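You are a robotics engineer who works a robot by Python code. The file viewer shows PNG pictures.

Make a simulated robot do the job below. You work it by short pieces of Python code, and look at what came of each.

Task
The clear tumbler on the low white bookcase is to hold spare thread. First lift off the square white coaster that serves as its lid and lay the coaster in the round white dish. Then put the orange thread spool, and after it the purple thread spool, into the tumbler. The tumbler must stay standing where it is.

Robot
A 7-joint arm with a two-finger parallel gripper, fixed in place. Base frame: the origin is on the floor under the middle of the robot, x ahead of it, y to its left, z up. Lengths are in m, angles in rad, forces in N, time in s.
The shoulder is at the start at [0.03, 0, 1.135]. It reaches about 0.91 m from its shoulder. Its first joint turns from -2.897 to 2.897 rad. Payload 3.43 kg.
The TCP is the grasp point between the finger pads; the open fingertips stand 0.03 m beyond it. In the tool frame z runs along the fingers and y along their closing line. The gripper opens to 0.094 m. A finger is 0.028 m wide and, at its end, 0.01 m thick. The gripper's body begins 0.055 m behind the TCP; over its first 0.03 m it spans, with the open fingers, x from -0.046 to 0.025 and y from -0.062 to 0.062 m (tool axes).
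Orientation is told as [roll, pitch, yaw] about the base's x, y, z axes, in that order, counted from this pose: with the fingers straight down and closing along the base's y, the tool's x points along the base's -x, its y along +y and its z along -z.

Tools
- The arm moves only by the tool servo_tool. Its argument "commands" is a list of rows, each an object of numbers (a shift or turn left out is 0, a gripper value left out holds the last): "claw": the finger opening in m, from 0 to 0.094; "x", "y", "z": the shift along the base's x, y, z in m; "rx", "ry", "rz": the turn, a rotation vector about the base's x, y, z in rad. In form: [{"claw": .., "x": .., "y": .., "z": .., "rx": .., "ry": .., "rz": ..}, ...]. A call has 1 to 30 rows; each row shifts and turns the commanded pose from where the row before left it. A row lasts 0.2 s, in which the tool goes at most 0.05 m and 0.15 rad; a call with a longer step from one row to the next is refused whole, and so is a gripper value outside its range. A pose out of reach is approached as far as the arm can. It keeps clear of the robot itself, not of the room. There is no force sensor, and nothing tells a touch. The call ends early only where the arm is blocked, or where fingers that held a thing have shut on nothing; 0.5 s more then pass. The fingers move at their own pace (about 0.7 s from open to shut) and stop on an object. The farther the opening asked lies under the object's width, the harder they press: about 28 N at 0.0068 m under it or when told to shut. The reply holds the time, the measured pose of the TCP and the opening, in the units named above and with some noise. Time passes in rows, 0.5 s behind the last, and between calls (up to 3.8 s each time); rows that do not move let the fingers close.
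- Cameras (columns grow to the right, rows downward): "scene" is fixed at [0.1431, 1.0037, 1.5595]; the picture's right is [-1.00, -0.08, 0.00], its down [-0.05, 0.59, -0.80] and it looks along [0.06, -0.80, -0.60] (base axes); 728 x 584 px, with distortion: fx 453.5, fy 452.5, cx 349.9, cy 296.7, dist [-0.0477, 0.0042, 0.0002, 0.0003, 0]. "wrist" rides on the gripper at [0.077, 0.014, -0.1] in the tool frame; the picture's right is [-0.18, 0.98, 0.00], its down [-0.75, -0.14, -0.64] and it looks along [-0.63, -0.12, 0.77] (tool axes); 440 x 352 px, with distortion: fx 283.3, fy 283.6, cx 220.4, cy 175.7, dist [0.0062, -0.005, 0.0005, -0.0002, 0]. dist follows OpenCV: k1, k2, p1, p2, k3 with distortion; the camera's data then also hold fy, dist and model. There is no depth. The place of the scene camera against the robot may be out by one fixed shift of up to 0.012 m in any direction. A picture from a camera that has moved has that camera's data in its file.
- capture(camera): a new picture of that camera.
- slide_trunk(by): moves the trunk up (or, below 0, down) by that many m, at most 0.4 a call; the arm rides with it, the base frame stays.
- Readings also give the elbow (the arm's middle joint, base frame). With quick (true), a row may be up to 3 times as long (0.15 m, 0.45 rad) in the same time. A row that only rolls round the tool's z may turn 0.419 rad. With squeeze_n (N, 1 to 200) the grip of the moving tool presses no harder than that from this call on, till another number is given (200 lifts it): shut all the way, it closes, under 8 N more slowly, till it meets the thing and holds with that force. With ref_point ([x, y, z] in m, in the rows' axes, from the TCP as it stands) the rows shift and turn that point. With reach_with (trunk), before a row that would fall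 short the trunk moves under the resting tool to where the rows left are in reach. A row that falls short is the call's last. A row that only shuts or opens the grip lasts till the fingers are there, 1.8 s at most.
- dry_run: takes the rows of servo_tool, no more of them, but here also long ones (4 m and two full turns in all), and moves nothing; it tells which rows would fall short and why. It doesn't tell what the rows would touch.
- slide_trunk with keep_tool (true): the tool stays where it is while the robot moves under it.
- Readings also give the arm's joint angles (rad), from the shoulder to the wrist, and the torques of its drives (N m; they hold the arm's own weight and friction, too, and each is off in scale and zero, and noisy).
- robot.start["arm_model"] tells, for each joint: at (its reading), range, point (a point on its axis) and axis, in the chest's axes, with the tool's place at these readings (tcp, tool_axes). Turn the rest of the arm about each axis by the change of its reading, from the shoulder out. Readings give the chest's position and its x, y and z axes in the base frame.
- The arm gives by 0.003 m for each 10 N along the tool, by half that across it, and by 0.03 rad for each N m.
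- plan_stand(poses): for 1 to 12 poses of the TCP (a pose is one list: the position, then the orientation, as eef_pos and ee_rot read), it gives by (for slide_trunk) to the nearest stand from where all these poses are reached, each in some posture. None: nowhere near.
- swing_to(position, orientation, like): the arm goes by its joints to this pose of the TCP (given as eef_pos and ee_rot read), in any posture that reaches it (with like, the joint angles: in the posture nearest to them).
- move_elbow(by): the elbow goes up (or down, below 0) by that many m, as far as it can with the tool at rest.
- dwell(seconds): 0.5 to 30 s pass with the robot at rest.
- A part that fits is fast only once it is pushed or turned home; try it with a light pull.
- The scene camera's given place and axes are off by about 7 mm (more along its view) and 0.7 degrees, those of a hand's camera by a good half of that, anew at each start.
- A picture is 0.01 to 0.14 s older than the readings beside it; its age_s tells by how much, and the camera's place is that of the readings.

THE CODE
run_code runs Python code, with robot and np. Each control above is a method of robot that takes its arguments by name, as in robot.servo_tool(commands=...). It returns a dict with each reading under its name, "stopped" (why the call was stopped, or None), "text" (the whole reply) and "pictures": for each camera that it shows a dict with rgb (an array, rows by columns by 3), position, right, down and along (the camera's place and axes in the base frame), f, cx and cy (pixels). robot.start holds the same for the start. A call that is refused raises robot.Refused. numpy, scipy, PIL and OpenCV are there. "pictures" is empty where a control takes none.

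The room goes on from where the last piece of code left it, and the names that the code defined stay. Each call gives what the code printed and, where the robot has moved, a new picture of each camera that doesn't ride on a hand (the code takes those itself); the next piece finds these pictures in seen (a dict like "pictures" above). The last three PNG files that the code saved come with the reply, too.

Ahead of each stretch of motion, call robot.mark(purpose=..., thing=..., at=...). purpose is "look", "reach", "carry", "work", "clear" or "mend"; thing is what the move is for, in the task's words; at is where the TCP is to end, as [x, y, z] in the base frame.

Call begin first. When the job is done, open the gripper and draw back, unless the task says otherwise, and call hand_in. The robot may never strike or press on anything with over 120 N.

Request:
begin()

```text
The code runs in /workdir/runs/start0.
t: 0.0
eef_pos: [0.3773, -0.0113, 1.3431]
ee_rot: [0.001, 0.0, 0.0]
finger_gap: 0.094
joint angles: [-0.023, -0.068, -0.049, 1.616, -0.003, 1.593, -0.028]
joint torques: [0.52, -8.49, -0.97, -9.16, -0.03, -0.09, -0.09]
elbow: [0.0423, 0.0001, 1.5016]
trunk travel left (down, up): [-0.144, 0.446]
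chest position: [-0.0002, 0.0008, 1.1372]
chest axes: [[1.0, 0.0, -0.0001], [0.0, 1.0, 0.0], [0.0001, 0.0, 1.0]]
at 0 s; pictures: scene
```

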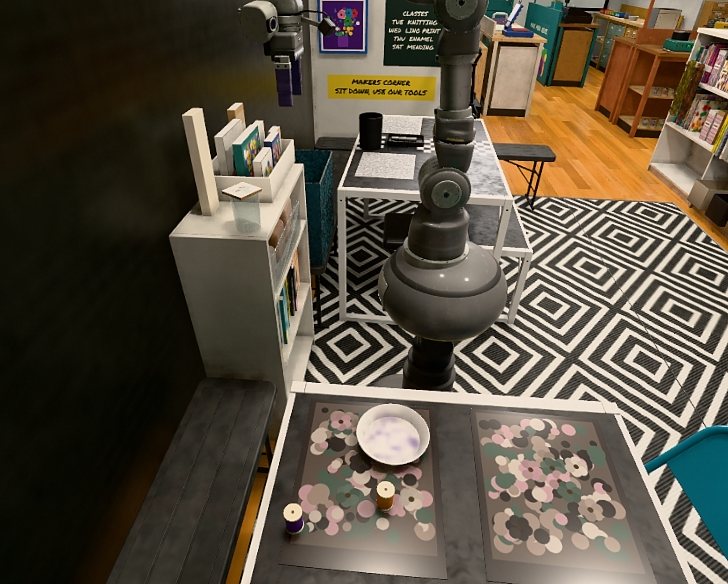

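```python
from PIL import Image
import cv2
print(robot.start.keys())
print({k:v for k,v in robot.start.items() if k not in('pictures',)})
s=robot.capture(camera='scene'); w=robot.capture(camera='wrist')
S=s['pictures']['scene'];W=w['pictures']['wrist']
for P in (S,W): print({k:v for k,v in P.items() if k!='rgb'})
def crop(P,box,sc,name):
    im=Image.fromarray(P['rgb']).crop(box); im=im.resize((im.width*sc,im.height*sc),Image.BICUBIC); im.save(name)
crop(S,(160,90,330,270),6,'a.png'); crop(S,(260,380,460,560),5,'b.png'); crop(W,(0,0,440,352),2,'c.png')
```

```text
dict_keys(['stopped', 'text', 't', 'eef_pos', 'ee_rot', 'finger_gap', 'joint angles', 'joint torques', 'elbow', 'trunk travel left (down, up)', 'chest position', 'chest axes', 'pictures', 'arm_model'])
{'stopped': None, 'text': 't: 0.0\neef_pos: [0.3773, -0.0113, 1.3431]\nee_rot: [0.001, 0.0, 0.0]\nfinger_gap: 0.094\njoint angles: [-0.023, -0.068, -0.049, 1.616, -0.003, 1.593, -0.028]\njoint torques: [0.52, -8.49, -0.97, -9.16, -0.03, -0.09, -0.09]\nelbow: [0.0423, 0.0001, 1.5016]\ntrunk travel left (down, up): [-0.144, 0.446]\nchest position: [-0.0002, 0.0008, 1.1372]\nchest axes: [[1.0, 0.0, -0.0001], [0.0, 1.0, 0.0], [0.0001, 0.0, 1.0]]', 't': 0.0, 'eef_pos': [0.3773, -0.0113, 1.3431], 'ee_rot': [0.001, 0.0, 0.0], 'finger_gap': 0.094, 'joint angles': [-0.023, -0.068, -0.049, 1.616, -0.003, 1.593, -0.028], 'joint torques': [0.52, -8.49, -0.97, -9.16, -0.03, -0.09, -0.09], 'elbow': [0.0423, 0.0001, 1.5016], 'trunk travel left (down, up)': [-0.144, 0.446], 'chest position': [-0.0002, 0.0008, 1.1372], 'chest axes': [[1.0, 0.0, -0.0001], [0.0, 1.0, 0.0], [0.0001, 0.0, 1.0]], 'arm_model': {'at': [-0.02199, -0.06754, -0.04974, 1.61548, -0.00332, 1.59366, -0.02758], 'range': [[-2.86234, 2.86234], [-1.46608, 2.05949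], [-2.56563, 2.56563], [0.03491, 2.56563], [-2.86234, 2.86234], [-2.00713, 2.00713], [-3.00197, 3.00197]], 'point': [[0.0299, 0.0, -0.1684], [0.0298, 0.0, -0.0028], [0.0225, -0.0002, 0.1062], [0.0426, -0.0016, 0.3629], [0.1492, -0.0047, 0.4029], [0.3775, -0.011, 0.4082], [0.3776, -0.011, 0.3382]], 'axis': [[0.0001, 0.0, -1.0], [-0.022, 0.9998, 0.0], [-0.0677, -0.0015, 0.9977], [0.0276, 0.9996, 0.0034], [0.9994, -0.0276, 0.023], [0.0276, 0.9996, 0.0], [0.0002, 0.0, -1.0]], 'slides': [False, False, False, False, False, False, False], 'tcp': [0.3776, -0.011, 0.2032], 'tool_axes': [[-1.0, 0.0001, -0.0002], [0.0001, 1.0, 0.0], [0.0002, 0.0, -1.0]]}}
{'position': array([0.1431, 1.0037, 1.5595]), 'right': array([-0.9971, -0.0765,  0.    ]), 'down': array([-0.0456,  0.5937, -0.8034]), 'along': array([ 0.0615, -0.801 , -0.5954]), 'f': 453.5, 'cx': 349.9, 'cy': 296.7, 'fy': 452.5, 'dist': array([-0.0477,  0.0042,  0.0002,  0.0003,  0.    ]), 'model': 'radial', 'age_s': 0.037}
{'position': array([0.3007, 0.003 , 1.4433]), 'right': array([0.184 , 0.9829, 0.0012]), 'down': array([ 0.7534, -0.1418,  0.642 ]), 'along': array([ 0.6312, -0.1173, -0.7667]), 'f': 283.3, 'cx': 220.4, 'cy': 175.7, 'fy': 283.6, 'dist': array([ 0.0062, -0.005 ,  0.0005, -0.0002,  0.    ]), 'model': 'radial', 'age_s': 0.026}
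at 0 s; pictures: a.png, b.png, c.png
```

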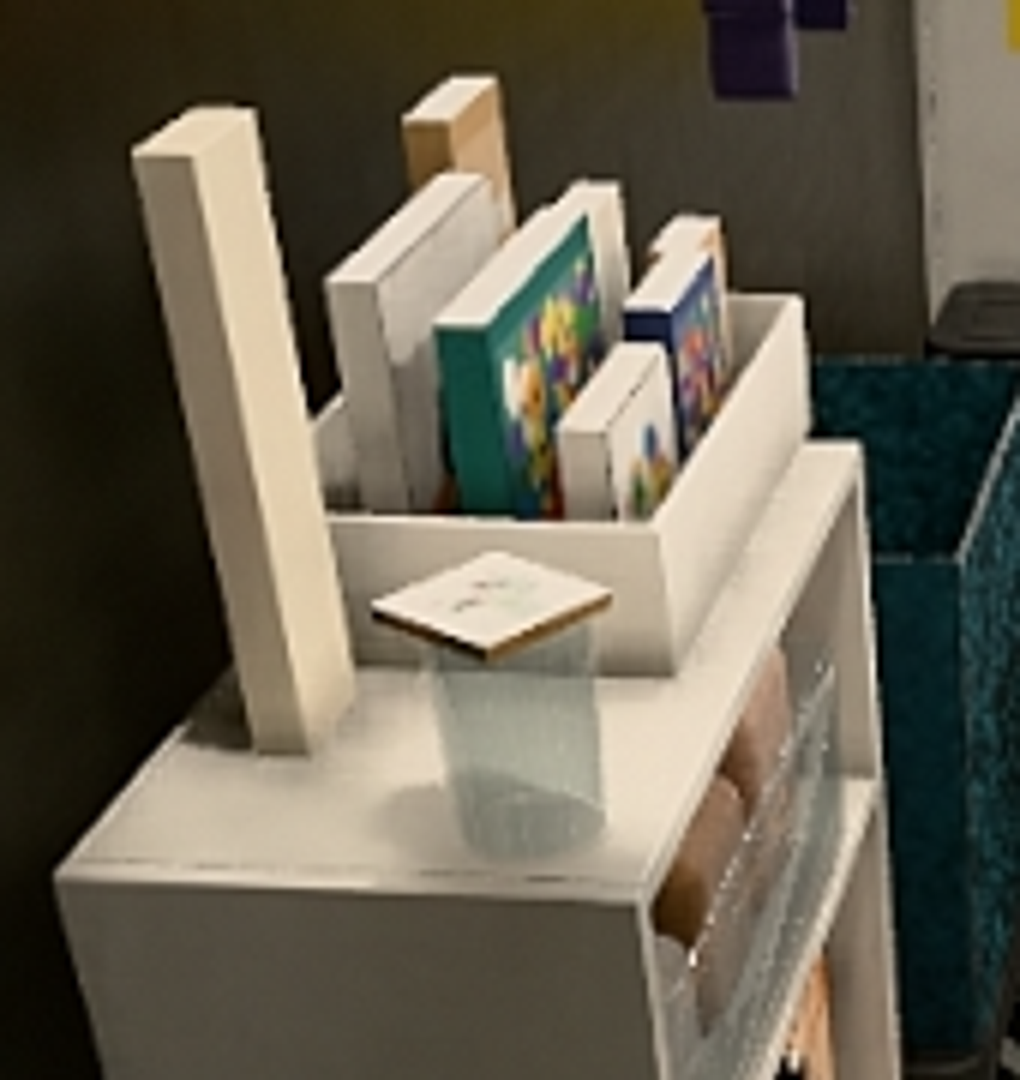

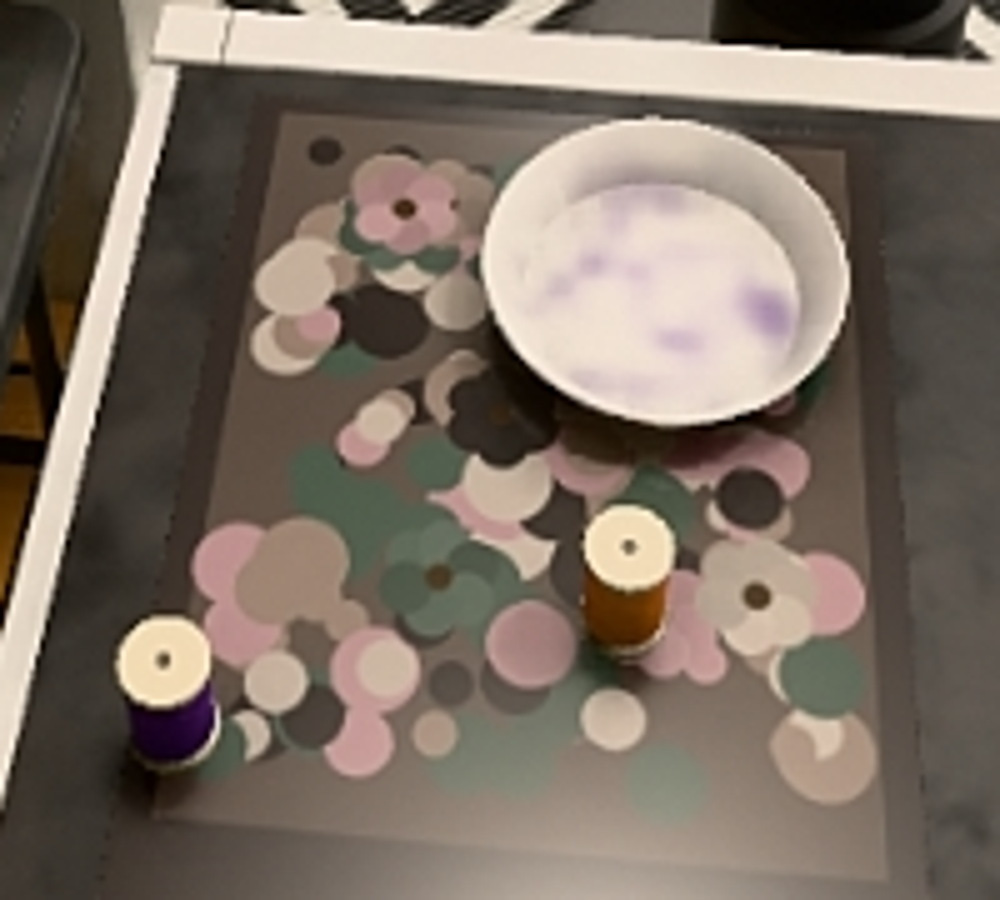

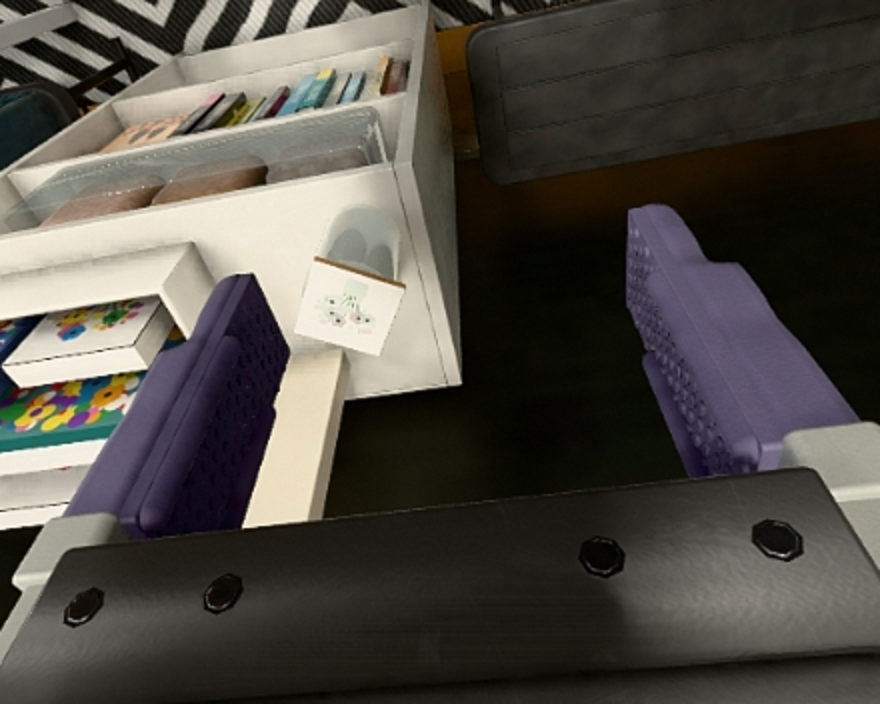

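```python
def ray(P,uv):
    K=np.array([[P['f'],0,P['cx']],[0,P['fy'],P['cy']],[0,0,1]])
    n=cv2.undistortPoints(np.array([[uv]],float),K,np.array(P['dist'],float))[0,0]
    d=n[0]*P['right']+n[1]*P['down']+P['along']; return np.array(P['position'],float),d/np.linalg.norm(d)
def onz(P,uv,z):
    o,d=ray(P,uv); return o+d*(z-o[2])/d[2]
def tri(*obs):
    A=np.zeros((3,3));b=np.zeros(3);rs=[ray(P,uv) for P,uv in obs]
    for o,d in rs:
        M=np.eye(3)-np.outer(d,d);A+=M;b+=M@o
    p=np.linalg.solve(A,b)
    return p,[float(np.linalg.norm(np.cross(p-o,d))) for o,d in rs]
def proj(P,pts):
    pts=np.atleast_2d(pts).astype(float)
    R=np.array([P['right'],P['down'],P['along']]);c=(pts-P['position'])@R.T
    K=np.array([[P['f'],0,P['cx']],[0,P['fy'],P['cy']],[0,0,1]])
    return cv2.projectPoints(c,np.zeros(3),np.zeros(3),K,np.array(P['dist'],float))[0][:,0]
def avg(cam,n=6):
    Ps=[robot.capture(camera=cam)['pictures'][cam] for i in range(n)]
    P=dict(Ps[-1]);P['rgb']=np.mean([p['rgb'] for p in Ps],0).round().astype(np.uint8)
    for k in('position','right','down','along'):P[k]=np.mean([p[k] for p in Ps],0)
    return P
np.set_printoptions(precision=4,suppress=True)
S0=avg('scene');W0=avg('wrist')
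crop(S0,(210,170,280,245),14,'a.png'); crop(W0,(135,90,225,190),10,'b.png')
```

```text
at 0 s; pictures: a.png, b.png
```

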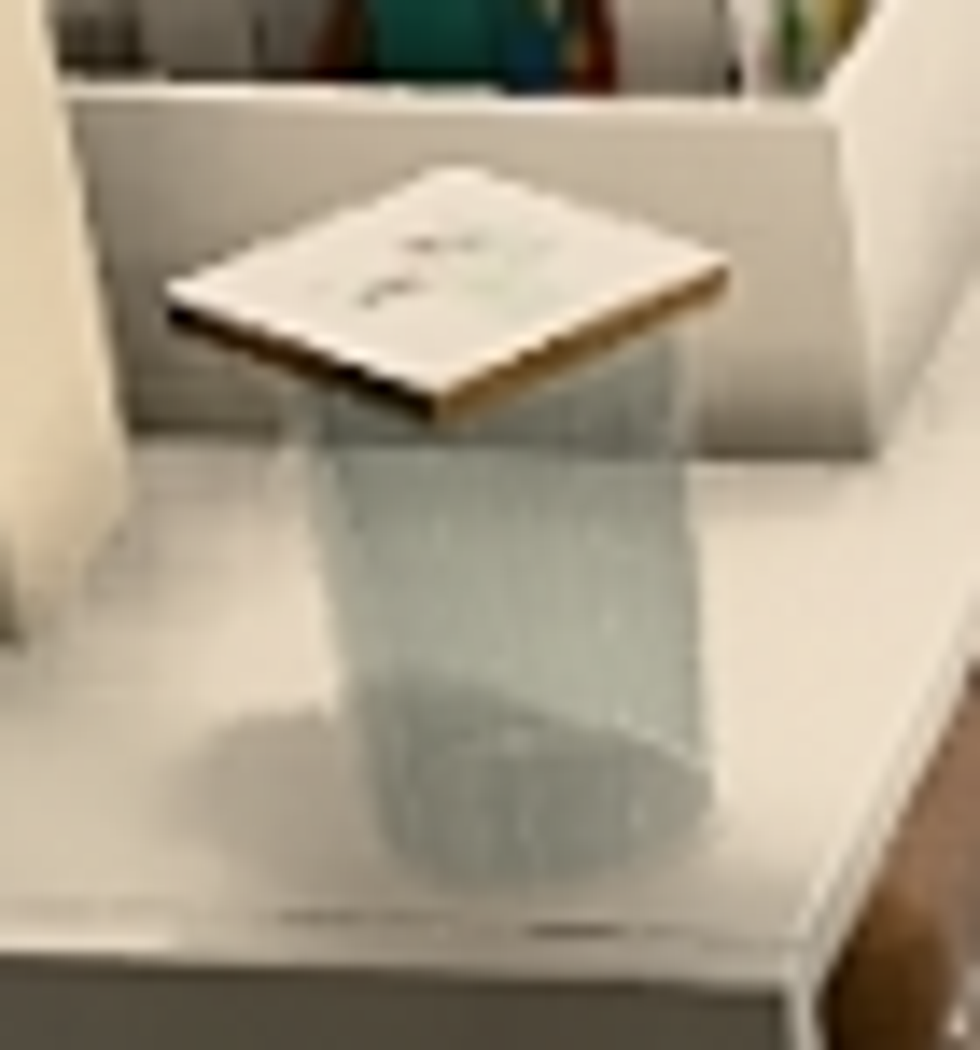

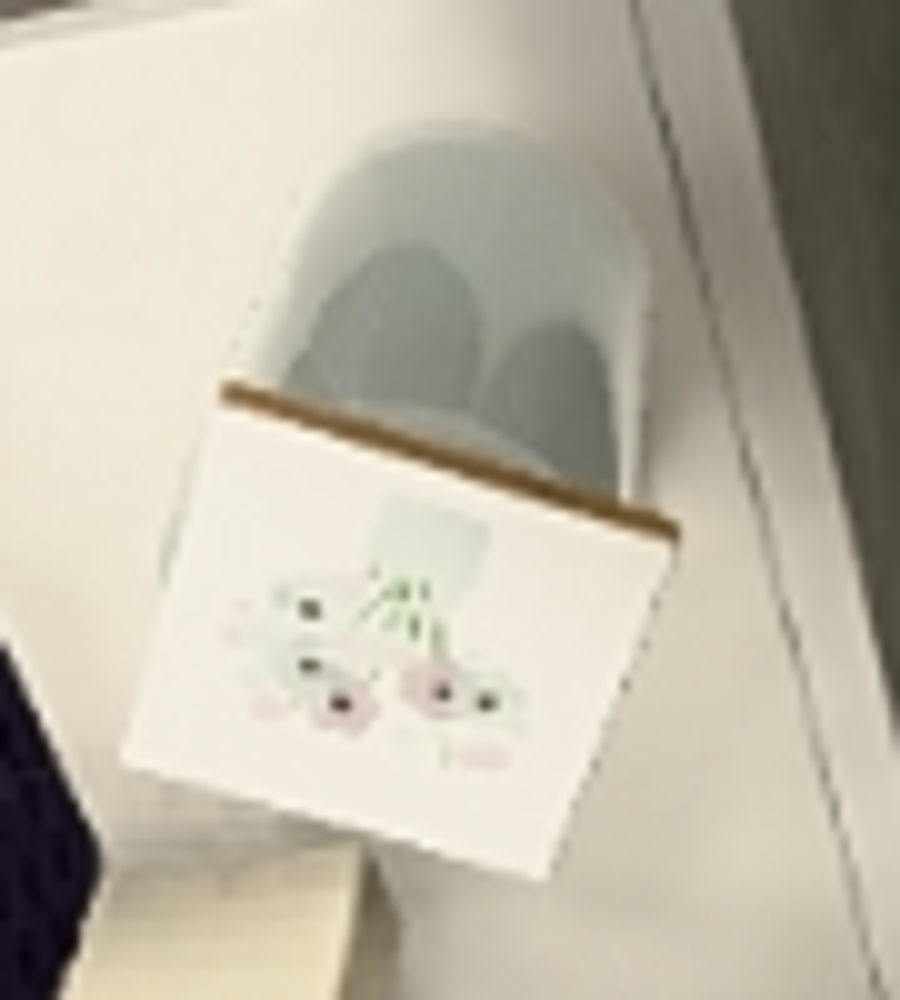

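```python
def cp(box,sc): return lambda x,y:(box[0]+x/sc-0.5,box[1]+y/sc-0.5)
a=cp((210,170),14);b=cp((135,90),10)
C=[]
for s_,w_ in [((730,260),(222,402)),((437,397),(680,545)),((165,293),(545,882)),((455,163),(120,762))]:
    p,e=tri((S0,a(*s_)),(W0,b(*w_)));C.append(p);print(p,e)
C=np.array(C);print(C.mean(0),[np.linalg.norm(C[i]-C[i-1]) for i in range(4)],[np.degrees(np.arctan2(*(C[i]-C[i-1])[1::-1])) for i in range(4)])
a6=cp((160,90),6);w2=cp((0,0),2)
print('bookcase front-left',tri((S0,a6(648,900)),(W0,w2(411,163))))
print('bookcase back-left',tri((S0,a6(55,877)),(W0,w2(461,384))))
print('box bottom corner',tri((S0,a6(675,678)),(W0,w2(192,242))))
print('box top corner',tri((S0,a6(658,523)),(W0,w2(160,290))))
print('post bottom',tri((S0,a6(308,755)),(W0,w2(343,350))))
```

```text
[ 0.4817 -0.1283  1.0764] [0.014096985247552648, 0.014096985247552945]
[ 0.5215 -0.0683  1.074 ] [0.012683424293690215, 0.012683424293690411]
[ 0.582  -0.1042  1.0778] [0.011009588288160921, 0.011009588288160852]
[ 0.5423 -0.1638  1.0803] [0.011673803528553768, 0.011673803528554173]
[ 0.5319 -0.1162  1.0771] [np.float64(0.07036267595229079), np.float64(0.07198516546566797), np.float64(0.07049370157872509), np.float64(0.07165050873024535)] [np.float64(149.595305075532), np.float64(56.47849820002078), np.float64(-30.688379364044152), np.float64(-123.64773729873451)]
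bookcase front-left (array([ 0.466 , -0.0587,  0.9565]), [0.016972821884854182, 0.016972821884854362])
bookcase back-left (array([ 0.7361, -0.057 ,  0.9603]), [0.009957091350180814, 0.009957091350180998])
box bottom corner (array([ 0.4989, -0.2741,  0.966 ]), [0.016247861848680663, 0.016247861848680756])
box top corner (array([ 0.4959, -0.2674,  1.0536]), [0.015282012579674252, 0.015282012579674075])
post bottom (array([ 0.6542, -0.1727,  0.968 ]), [0.011465038942441722, 0.011465038942441934])
at 0 s; pictures: none, as the robot has not moved
```

```python
from scipy.spatial.transform import Rotation as Rot
R0=np.diag([-1.,1,-1])
def Rtool(rpy): return Rot.from_euler('xyz',rpy).as_matrix()@R0
from PIL import ImageDraw
def over(P,box,sc,name,pts=(),lines=()):
    im=Image.fromarray(P['rgb']).crop(box); im=im.resize((im.width*sc,im.height*sc),Image.BICUBIC);d=ImageDraw.Draw(im)
    T=lambda X:[((u+0.5-box[0])*sc,(v+0.5-box[1])*sc) for u,v in proj(P,np.array(X))]
    if len(pts):
        for x,y in T(pts): d.ellipse((x-3,y-3,x+3,y+3),fill='red')
    for L in lines: d.line(T(L),fill='lime',width=1)
    im.save(name)
def tips(pos,rpy,gap):
    R=Rtool(rpy);return [np.array(pos)+R@[x,s*(gap/2+t),0.03] for s in(-1,1) for x in(-.014,.014) for t in (0,.01)]
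st=robot.start
tp=tips(st['eef_pos'],st['ee_rot'],.094)
over(S0,(230,0,350,120),8,'a.png',tp);over(W0,(0,0,440,352),3,'b.png',tp)
crop(S0,(0,0,728,584),2,'c.png')
```

```text
at 0 s; pictures: a.png, b.png, c.png
```

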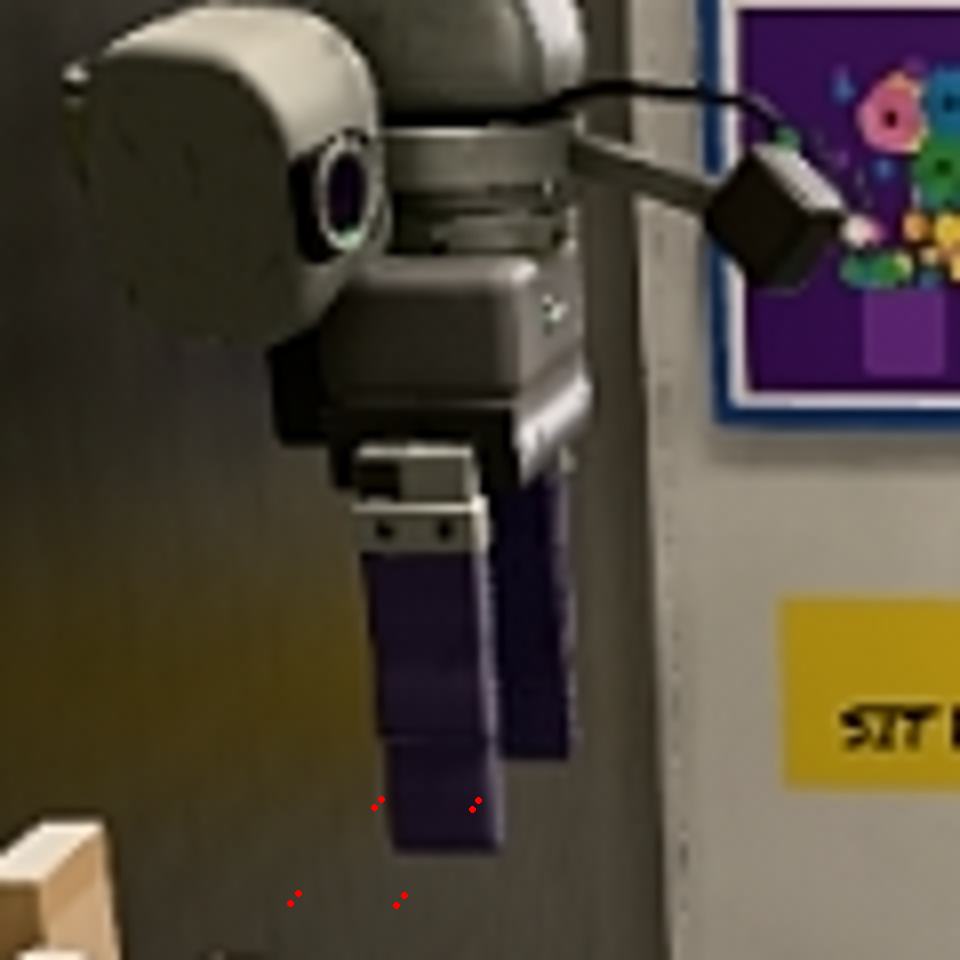

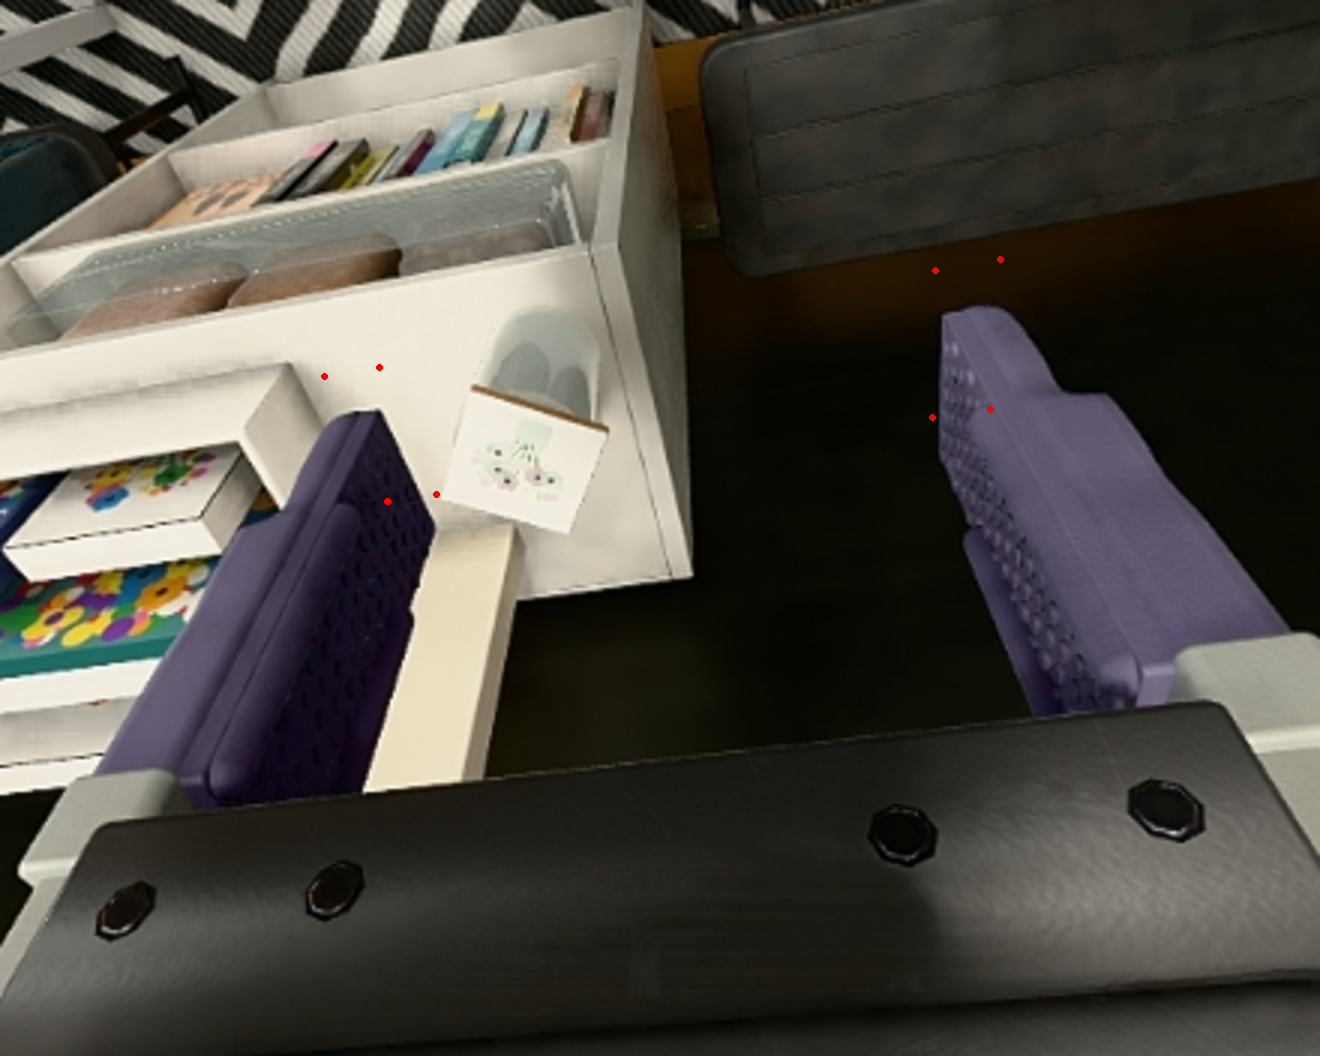

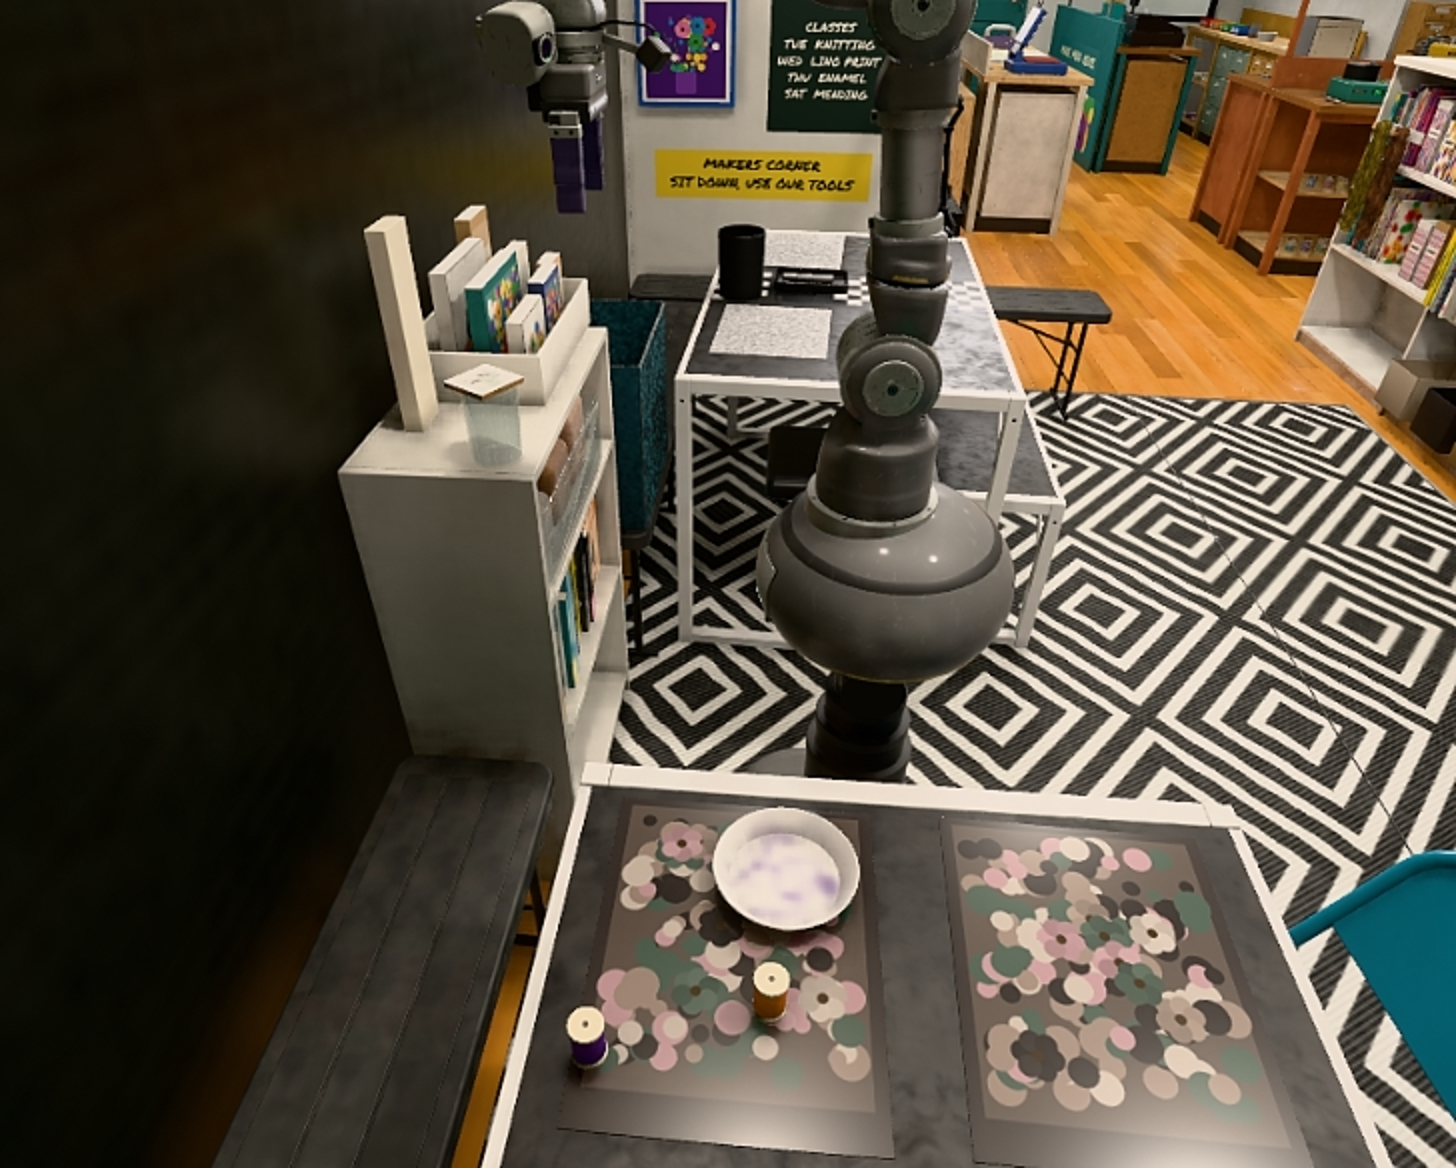

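```python
def bright(P,g=0.6):
    Q=dict(P);Q['rgb']=(255*(P['rgb']/255.)**g).astype(np.uint8);return Q
crop(bright(W0),(90,125,165,215),12,'a.png');crop(bright(W0),(295,90,370,185),12,'b.png');crop(bright(S0),(265,70,315,115),20,'c.png')
r=robot.dry_run(commands=[dict(x=0.145,y=-0.105,z=-0.17,rz=1.01),dict(z=-0.07)]);print(r['text'])
for z in (0.70,0.75,0.80):
    print(z,onz(S0,(393-12,440+6),z),onz(S0,(385-12,504+6),z),onz(S0,(294-12,525+6),z))
```

```text
every row is in reach
0.7 [0.1208 0.396  0.7   ] [0.133  0.5449 0.7   ] [0.3028 0.6    0.7   ]
0.75 [0.1221 0.4314 0.75  ] [0.1336 0.5716 0.75  ] [0.2935 0.6235 0.75  ]
0.8 [0.1234 0.4667 0.8   ] [0.1342 0.5983 0.8   ] [0.2842 0.647  0.8   ]
at 0 s; pictures: scene, a.png, b.png, c.png
```

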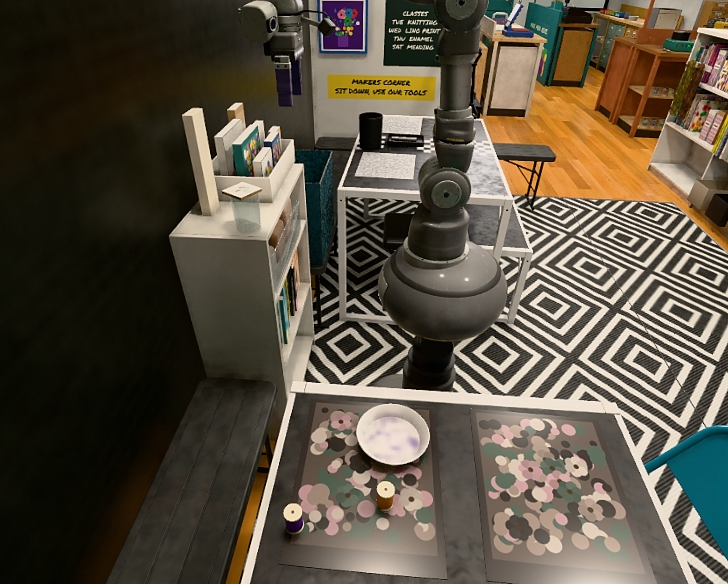

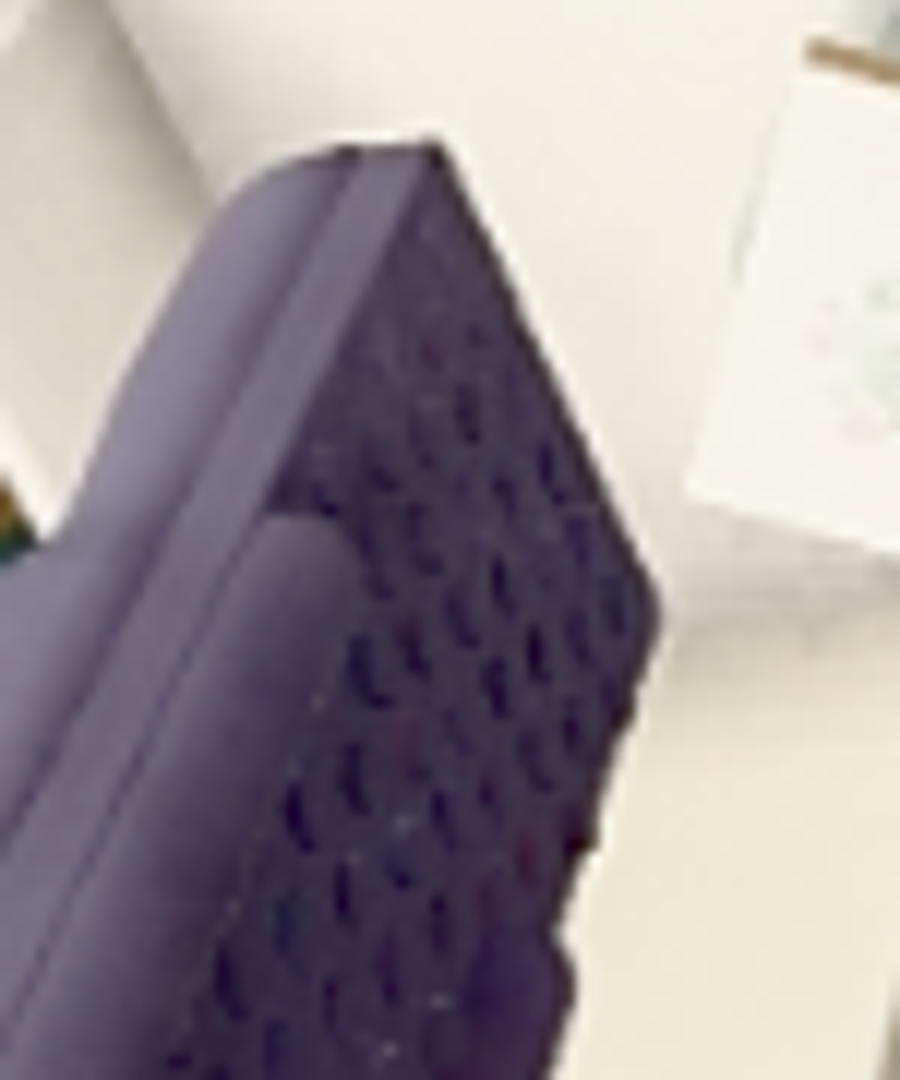

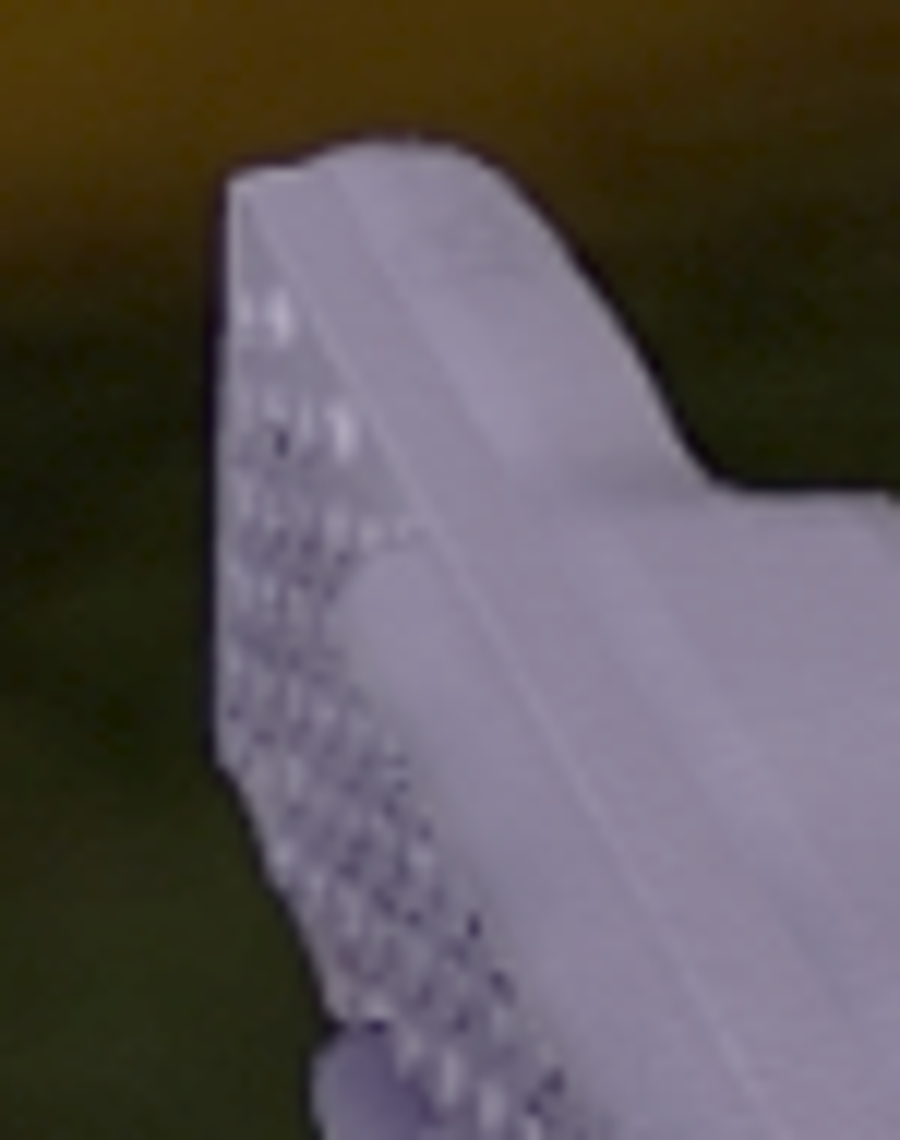

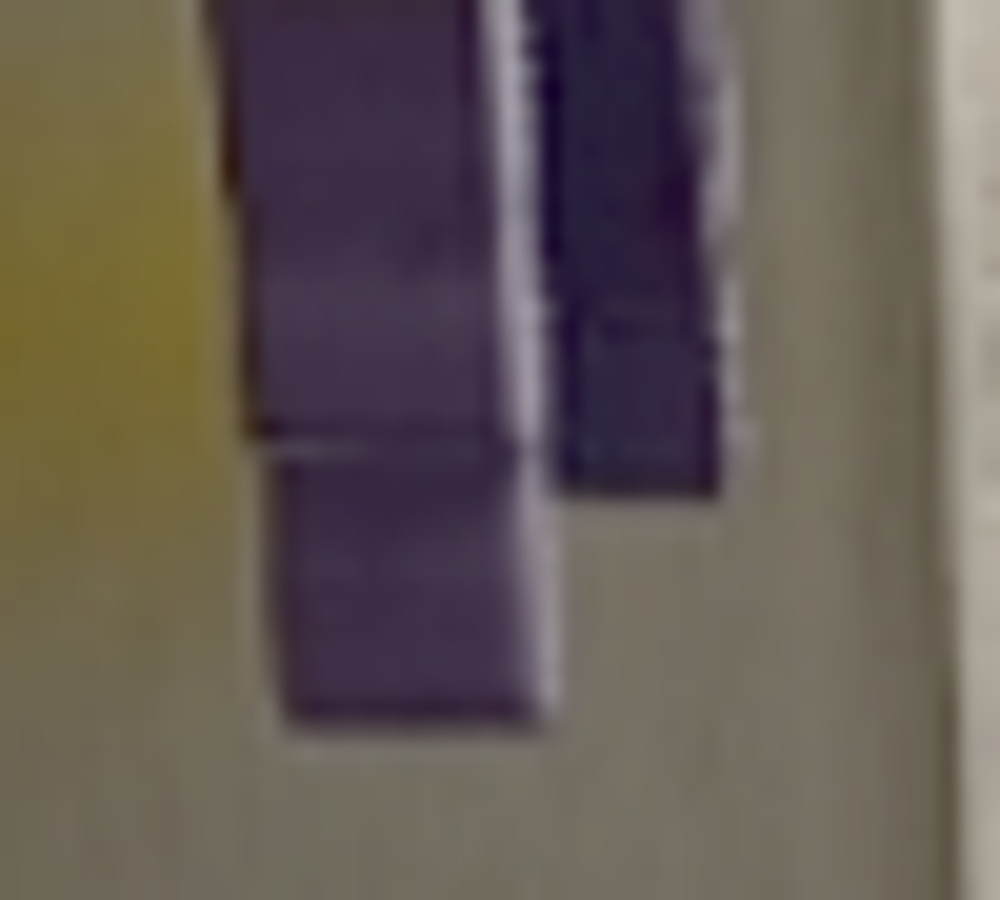

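```python
from scipy.optimize import least_squares
def isW(P): return P['rgb'].shape[1]==440
def corr(P,x):
    q=x[6:12] if isW(P) else x[0:6]
    R=np.array([P['right'],P['down'],P['along']]).T
    U,_,Vt=np.linalg.svd(R);R=U@Vt
    Q=dict(P);Q['position']=P['position']+R@q[:3];R2=R@Rot.from_rotvec(q[3:]).as_matrix()
    Q['right'],Q['down'],Q['along']=R2.T;return Q
obs={}  # name -> [(P,uv,sigma)]
def add(n,P,uv,s=0.5): obs.setdefault(n,[]).append((P,np.array(uv,float),s))
for i,(s_,w_) in enumerate([((730,260),(222,402)),((437,397),(680,545)),((165,293),(545,882)),((455,163),(120,762))]):
    add(f'c{i}',S0,a(*s_));add(f'c{i}',W0,b(*w_))
for n,s_,w_ in [('bfl',(648,900),(411,163)),('bbl',(55,877),(461,384)),('boxb',(675,678),(192,242)),('boxt',(658,523),(160,293))]:
    add(n,S0,a6(*s_),1);add(n,W0,w2(*w_),1)
fobs=[] # P, pos, rpy, gap, sx, sy, extra y, uv, sigma
f1=cp((90,125),12);f2=cp((295,90),12);f3=cp((265,70),20)
for P,sx,sy,ey,uv in [(W0,1,-1,0,f1(440,138)),(W0,-1,-1,0,f1(665,608)),(W0,1,1,0,f2(226,175)),(W0,-1,1,0,f2(214,760)),(S0,-1,1,.006,f3(283,730)),(S0,1,1,.006,f3(548,732)),(S0,1,-1,0,f3(722,498))]:
    fobs.append((P,np.array(st['eef_pos']),st['ee_rot'],.094,sx,sy,ey,np.array(uv),0.6))
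sig=np.array([.009,.009,.011,.009,.009,.009,.003,.003,.004,.006,.006,.006,.002,.001,.0015])
def BA(verbose=True):
    global X,PT,COV
    names=[n for n in obs if len(obs[n])>1]
    p0=np.concatenate([np.zeros(15)]+[tri(*[(P,uv) for P,uv,s in obs[n]])[0] for n in names])
    def res(p):
        r=[p[:15]/sig];cache={}
        def cc(P):
            if id(P) not in cache: cache[id(P)]=corr(P,p)
            return cache[id(P)]
        for i,n in enumerate(names):
            for P,uv,s in obs[n]: r.append((proj(cc(P),p[15+3*i:18+3*i])[0]-uv)/s)
        for P,pos,rpy,g,sx,sy,ey,uv,s in fobs:
            q=pos+Rtool(rpy)@[sx*(.014+p[13]),sy*(g/2+p[14]/2+ey),.03+p[12]]
            r.append((proj(cc(P),q)[0]-uv)/s)
        return np.concatenate(r)
    o=least_squares(res,p0,x_scale=0.01);X=o.x[:15];PT={n:o.x[15+3*i:18+3*i] for i,n in enumerate(names)}
    COV=np.linalg.inv(o.jac.T@o.jac);sd=np.sqrt(np.diag(COV))
    if verbose:
        print('X',X,'\nsd',sd[:15],'\nrms',np.sqrt(np.mean(o.fun**2)),'max',np.abs(o.fun).max())
        for i,n in enumerate(names): print(n,PT[n],sd[15+3*i:18+3*i])
    return o
o=BA();print(o.fun)
Sc=corr(S0,X)
pb=onz(Sc,a6(308,755),PT['bfl'][2]);print('post',pb,onz(Sc,a6(255,753),PT['bfl'][2]),onz(Sc,a6(355,695),PT['bfl'][2]))
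oo,d=ray(Sc,a6(190,152));print('post top',oo+d*(pb[1]-oo[1])/d[1])
```

```text
X [-0.0121  0.0021  0.0028 -0.0072 -0.0126 -0.0067  0.     -0.0057 -0.0011
  0.002  -0.0028 -0.0039 -0.0015 -0.      0.0008] 
sd [0.0055 0.0064 0.0098 0.0058 0.0046 0.0061 0.0009 0.0013 0.0021 0.0048
 0.0054 0.0029 0.0018 0.0002 0.0012] 
rms 0.5885585662468474 max 1.9017959450379867
c0 [ 0.5036 -0.1382  1.0513] [0.0025 0.0027 0.0044]
c1 [ 0.5435 -0.0733  1.0504] [0.0027 0.0022 0.0042]
c2 [ 0.6089 -0.1131  1.0517] [0.0034 0.0027 0.0045]
c3 [ 0.5693 -0.1788  1.0519] [0.0033 0.0034 0.0048]
bfl [ 0.4838 -0.0615  0.9347] [0.0031 0.0031 0.0062]
bbl [ 0.7659 -0.0612  0.9331] [0.0061 0.0041 0.0069]
boxb [ 0.5237 -0.2947  0.9342] [0.0043 0.0068 0.0081]
boxt [ 0.5255 -0.294   1.0216] [0.0042 0.0066 0.0071]
[-1.3414  0.2309  0.2512 -0.7963 -1.4041 -0.746   0.0123 -1.9018 -0.2814
  0.3375 -0.4614 -0.6516 -0.7747 -0.0413  0.5285 -0.216  -0.0886 -0.0321
 -0.131  -0.0008 -0.0004 -0.0001 -0.0005  0.2624  0.1725  0.0391  0.2145
  0.7075  0.3953  0.1039  0.5059 -0.886  -0.249  -0.1613 -0.5615  0.2119
  0.1615  0.0383  0.2414 -0.2056 -0.0645 -0.0352 -0.1277 -0.9038 -0.3594
 -0.1361 -0.5463 -0.0422 -1.0814  0.2071  1.5308  0.1195  0.8841 -0.2658
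 -1.5246 -0.1159 -0.2954 -0.0315 -0.1231  0.0597  0.2579]
post [ 0.6878 -0.1908  0.9347] [ 0.7156 -0.191   0.9347] [ 0.6864 -0.2603  0.9347]
post top [ 0.6872 -0.1908  1.2306]
at 0 s; pictures: none, as the robot has not moved
```

```python
cmd=dict(p=np.array([0.3775,-0.011,1.3431]),yaw=0.0)
def bez(ctrl,n=400):
    ctrl=np.array(ctrl,float);t=np.linspace(0,1,n)
    if len(ctrl)==2: return ctrl[0]+t[:,None]*(ctrl[1]-ctrl[0])
    from scipy.interpolate import BSpline
    k=min(3,len(ctrl)-1);kn=np.r_[[0]*k,np.linspace(0,1,len(ctrl)-k+1),[1]*k]
    return BSpline(kn,ctrl,k)(t)
def plan(ctrl,v=0.04,w=0.13,claw=None,nmin=3,ramp=3):
    # ctrl: control points [x,y,z,yaw] after the present commanded pose
    Q=bez([np.r_[cmd['p'],cmd['yaw']]]+[list(c) for c in ctrl]);d=np.diff(Q,axis=0)
    s=np.r_[0,np.cumsum(np.maximum(np.linalg.norm(d[:,:3],axis=1)/v,np.abs(d[:,3])/w)+1e-9)]
    n=nmin
    while True:
        i=np.arange(n);prof=np.minimum(1,np.minimum(i+1,n-i)/ramp)
        if prof.sum()>=s[-1]:break
        n+=1
    ss=np.r_[0,np.cumsum(prof)]/prof.sum()*s[-1]
    Pq=np.array([np.interp(ss,s,Q[:,j]) for j in range(4)]).T
    rows=[dict(x=float(e[0]),y=float(e[1]),z=float(e[2]),rz=float(e[3])) for e in np.diff(Pq,axis=0)]
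    if claw is not None: rows[0]['claw']=claw
    return rows,Pq
def run(rows,Pq,**kw):
    global last
    last=robot.servo_tool(commands=rows,**kw);print(last['text'])
    if last['stopped']: print('STOPPED',last['stopped']);cmd['p']=np.array(last['eef_pos']);cmd['yaw']=last['ee_rot'][2]
    else: cmd['p']=Pq[-1,:3].copy();cmd['yaw']=Pq[-1,3]
    return last
def go(ctrl,squeeze=None,**kw):
    rows,Pq=plan(ctrl,**kw);return run(rows,Pq,**({} if squeeze is None else dict(squeeze_n=squeeze)))
def avg(cam,n=6):
    rs=[robot.capture(camera=cam) for i in range(n+1)][1:];Ps=[r['pictures'][cam] for r in rs]
    P=dict(Ps[-1]);P['rgb']=np.mean([p['rgb'] for p in Ps],0).round().astype(np.uint8)
    for k in('position','right','down','along'):P[k]=np.mean([p[k] for p in Ps],0)
    for k in('eef_pos','ee_rot','finger_gap'):
        if k in rs[0]: P[k]=np.mean([r[k] for r in rs],0)
    return P
yc=np.radians(58.5)
robot.mark(purpose='reach',thing='square white coaster',at=[0.556,-0.126,1.076])
go([[0.53,-0.11,1.29,yc*0.9],[0.555,-0.125,1.15,yc]])
S1=avg('scene');W1=avg('wrist');print({k:W1.get(k) for k in('eef_pos','ee_rot','finger_gap')})
cl=[[PT[f'c{i%4}'] for i in range(5)]]
over(corr(W1,X),(0,0,440,352),3,'a.png',lines=cl);crop(S1,(160,50,330,270),5,'b.png')
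```

```text
t: 3.4
eef_pos: [0.5574, -0.1253, 1.1501]
ee_rot: [0.005, 0.0, 1.019]
finger_gap: 0.094
joint angles: [0.204, 0.518, -0.047, 1.403, 0.026, 1.225, -1.272]
joint torques: [0.37, -18.84, -0.87, -8.52, 0.0, -0.07, -0.03]
elbow: [0.2379, -0.0445, 1.4304]
joints allow a turn about the tool's z of: [4.887, -1.92]
trunk travel left (down, up): [-0.144, 0.446]
chest position: [0.0001, 0.0007, 1.1372]
chest axes: [[1.0, 0.0, -0.0003], [0.0, 1.0, 0.0001], [0.0003, -0.0001, 1.0]]
{'eef_pos': None, 'ee_rot': None, 'finger_gap': None}
at 3 s; pictures: scene, a.png, b.png
```

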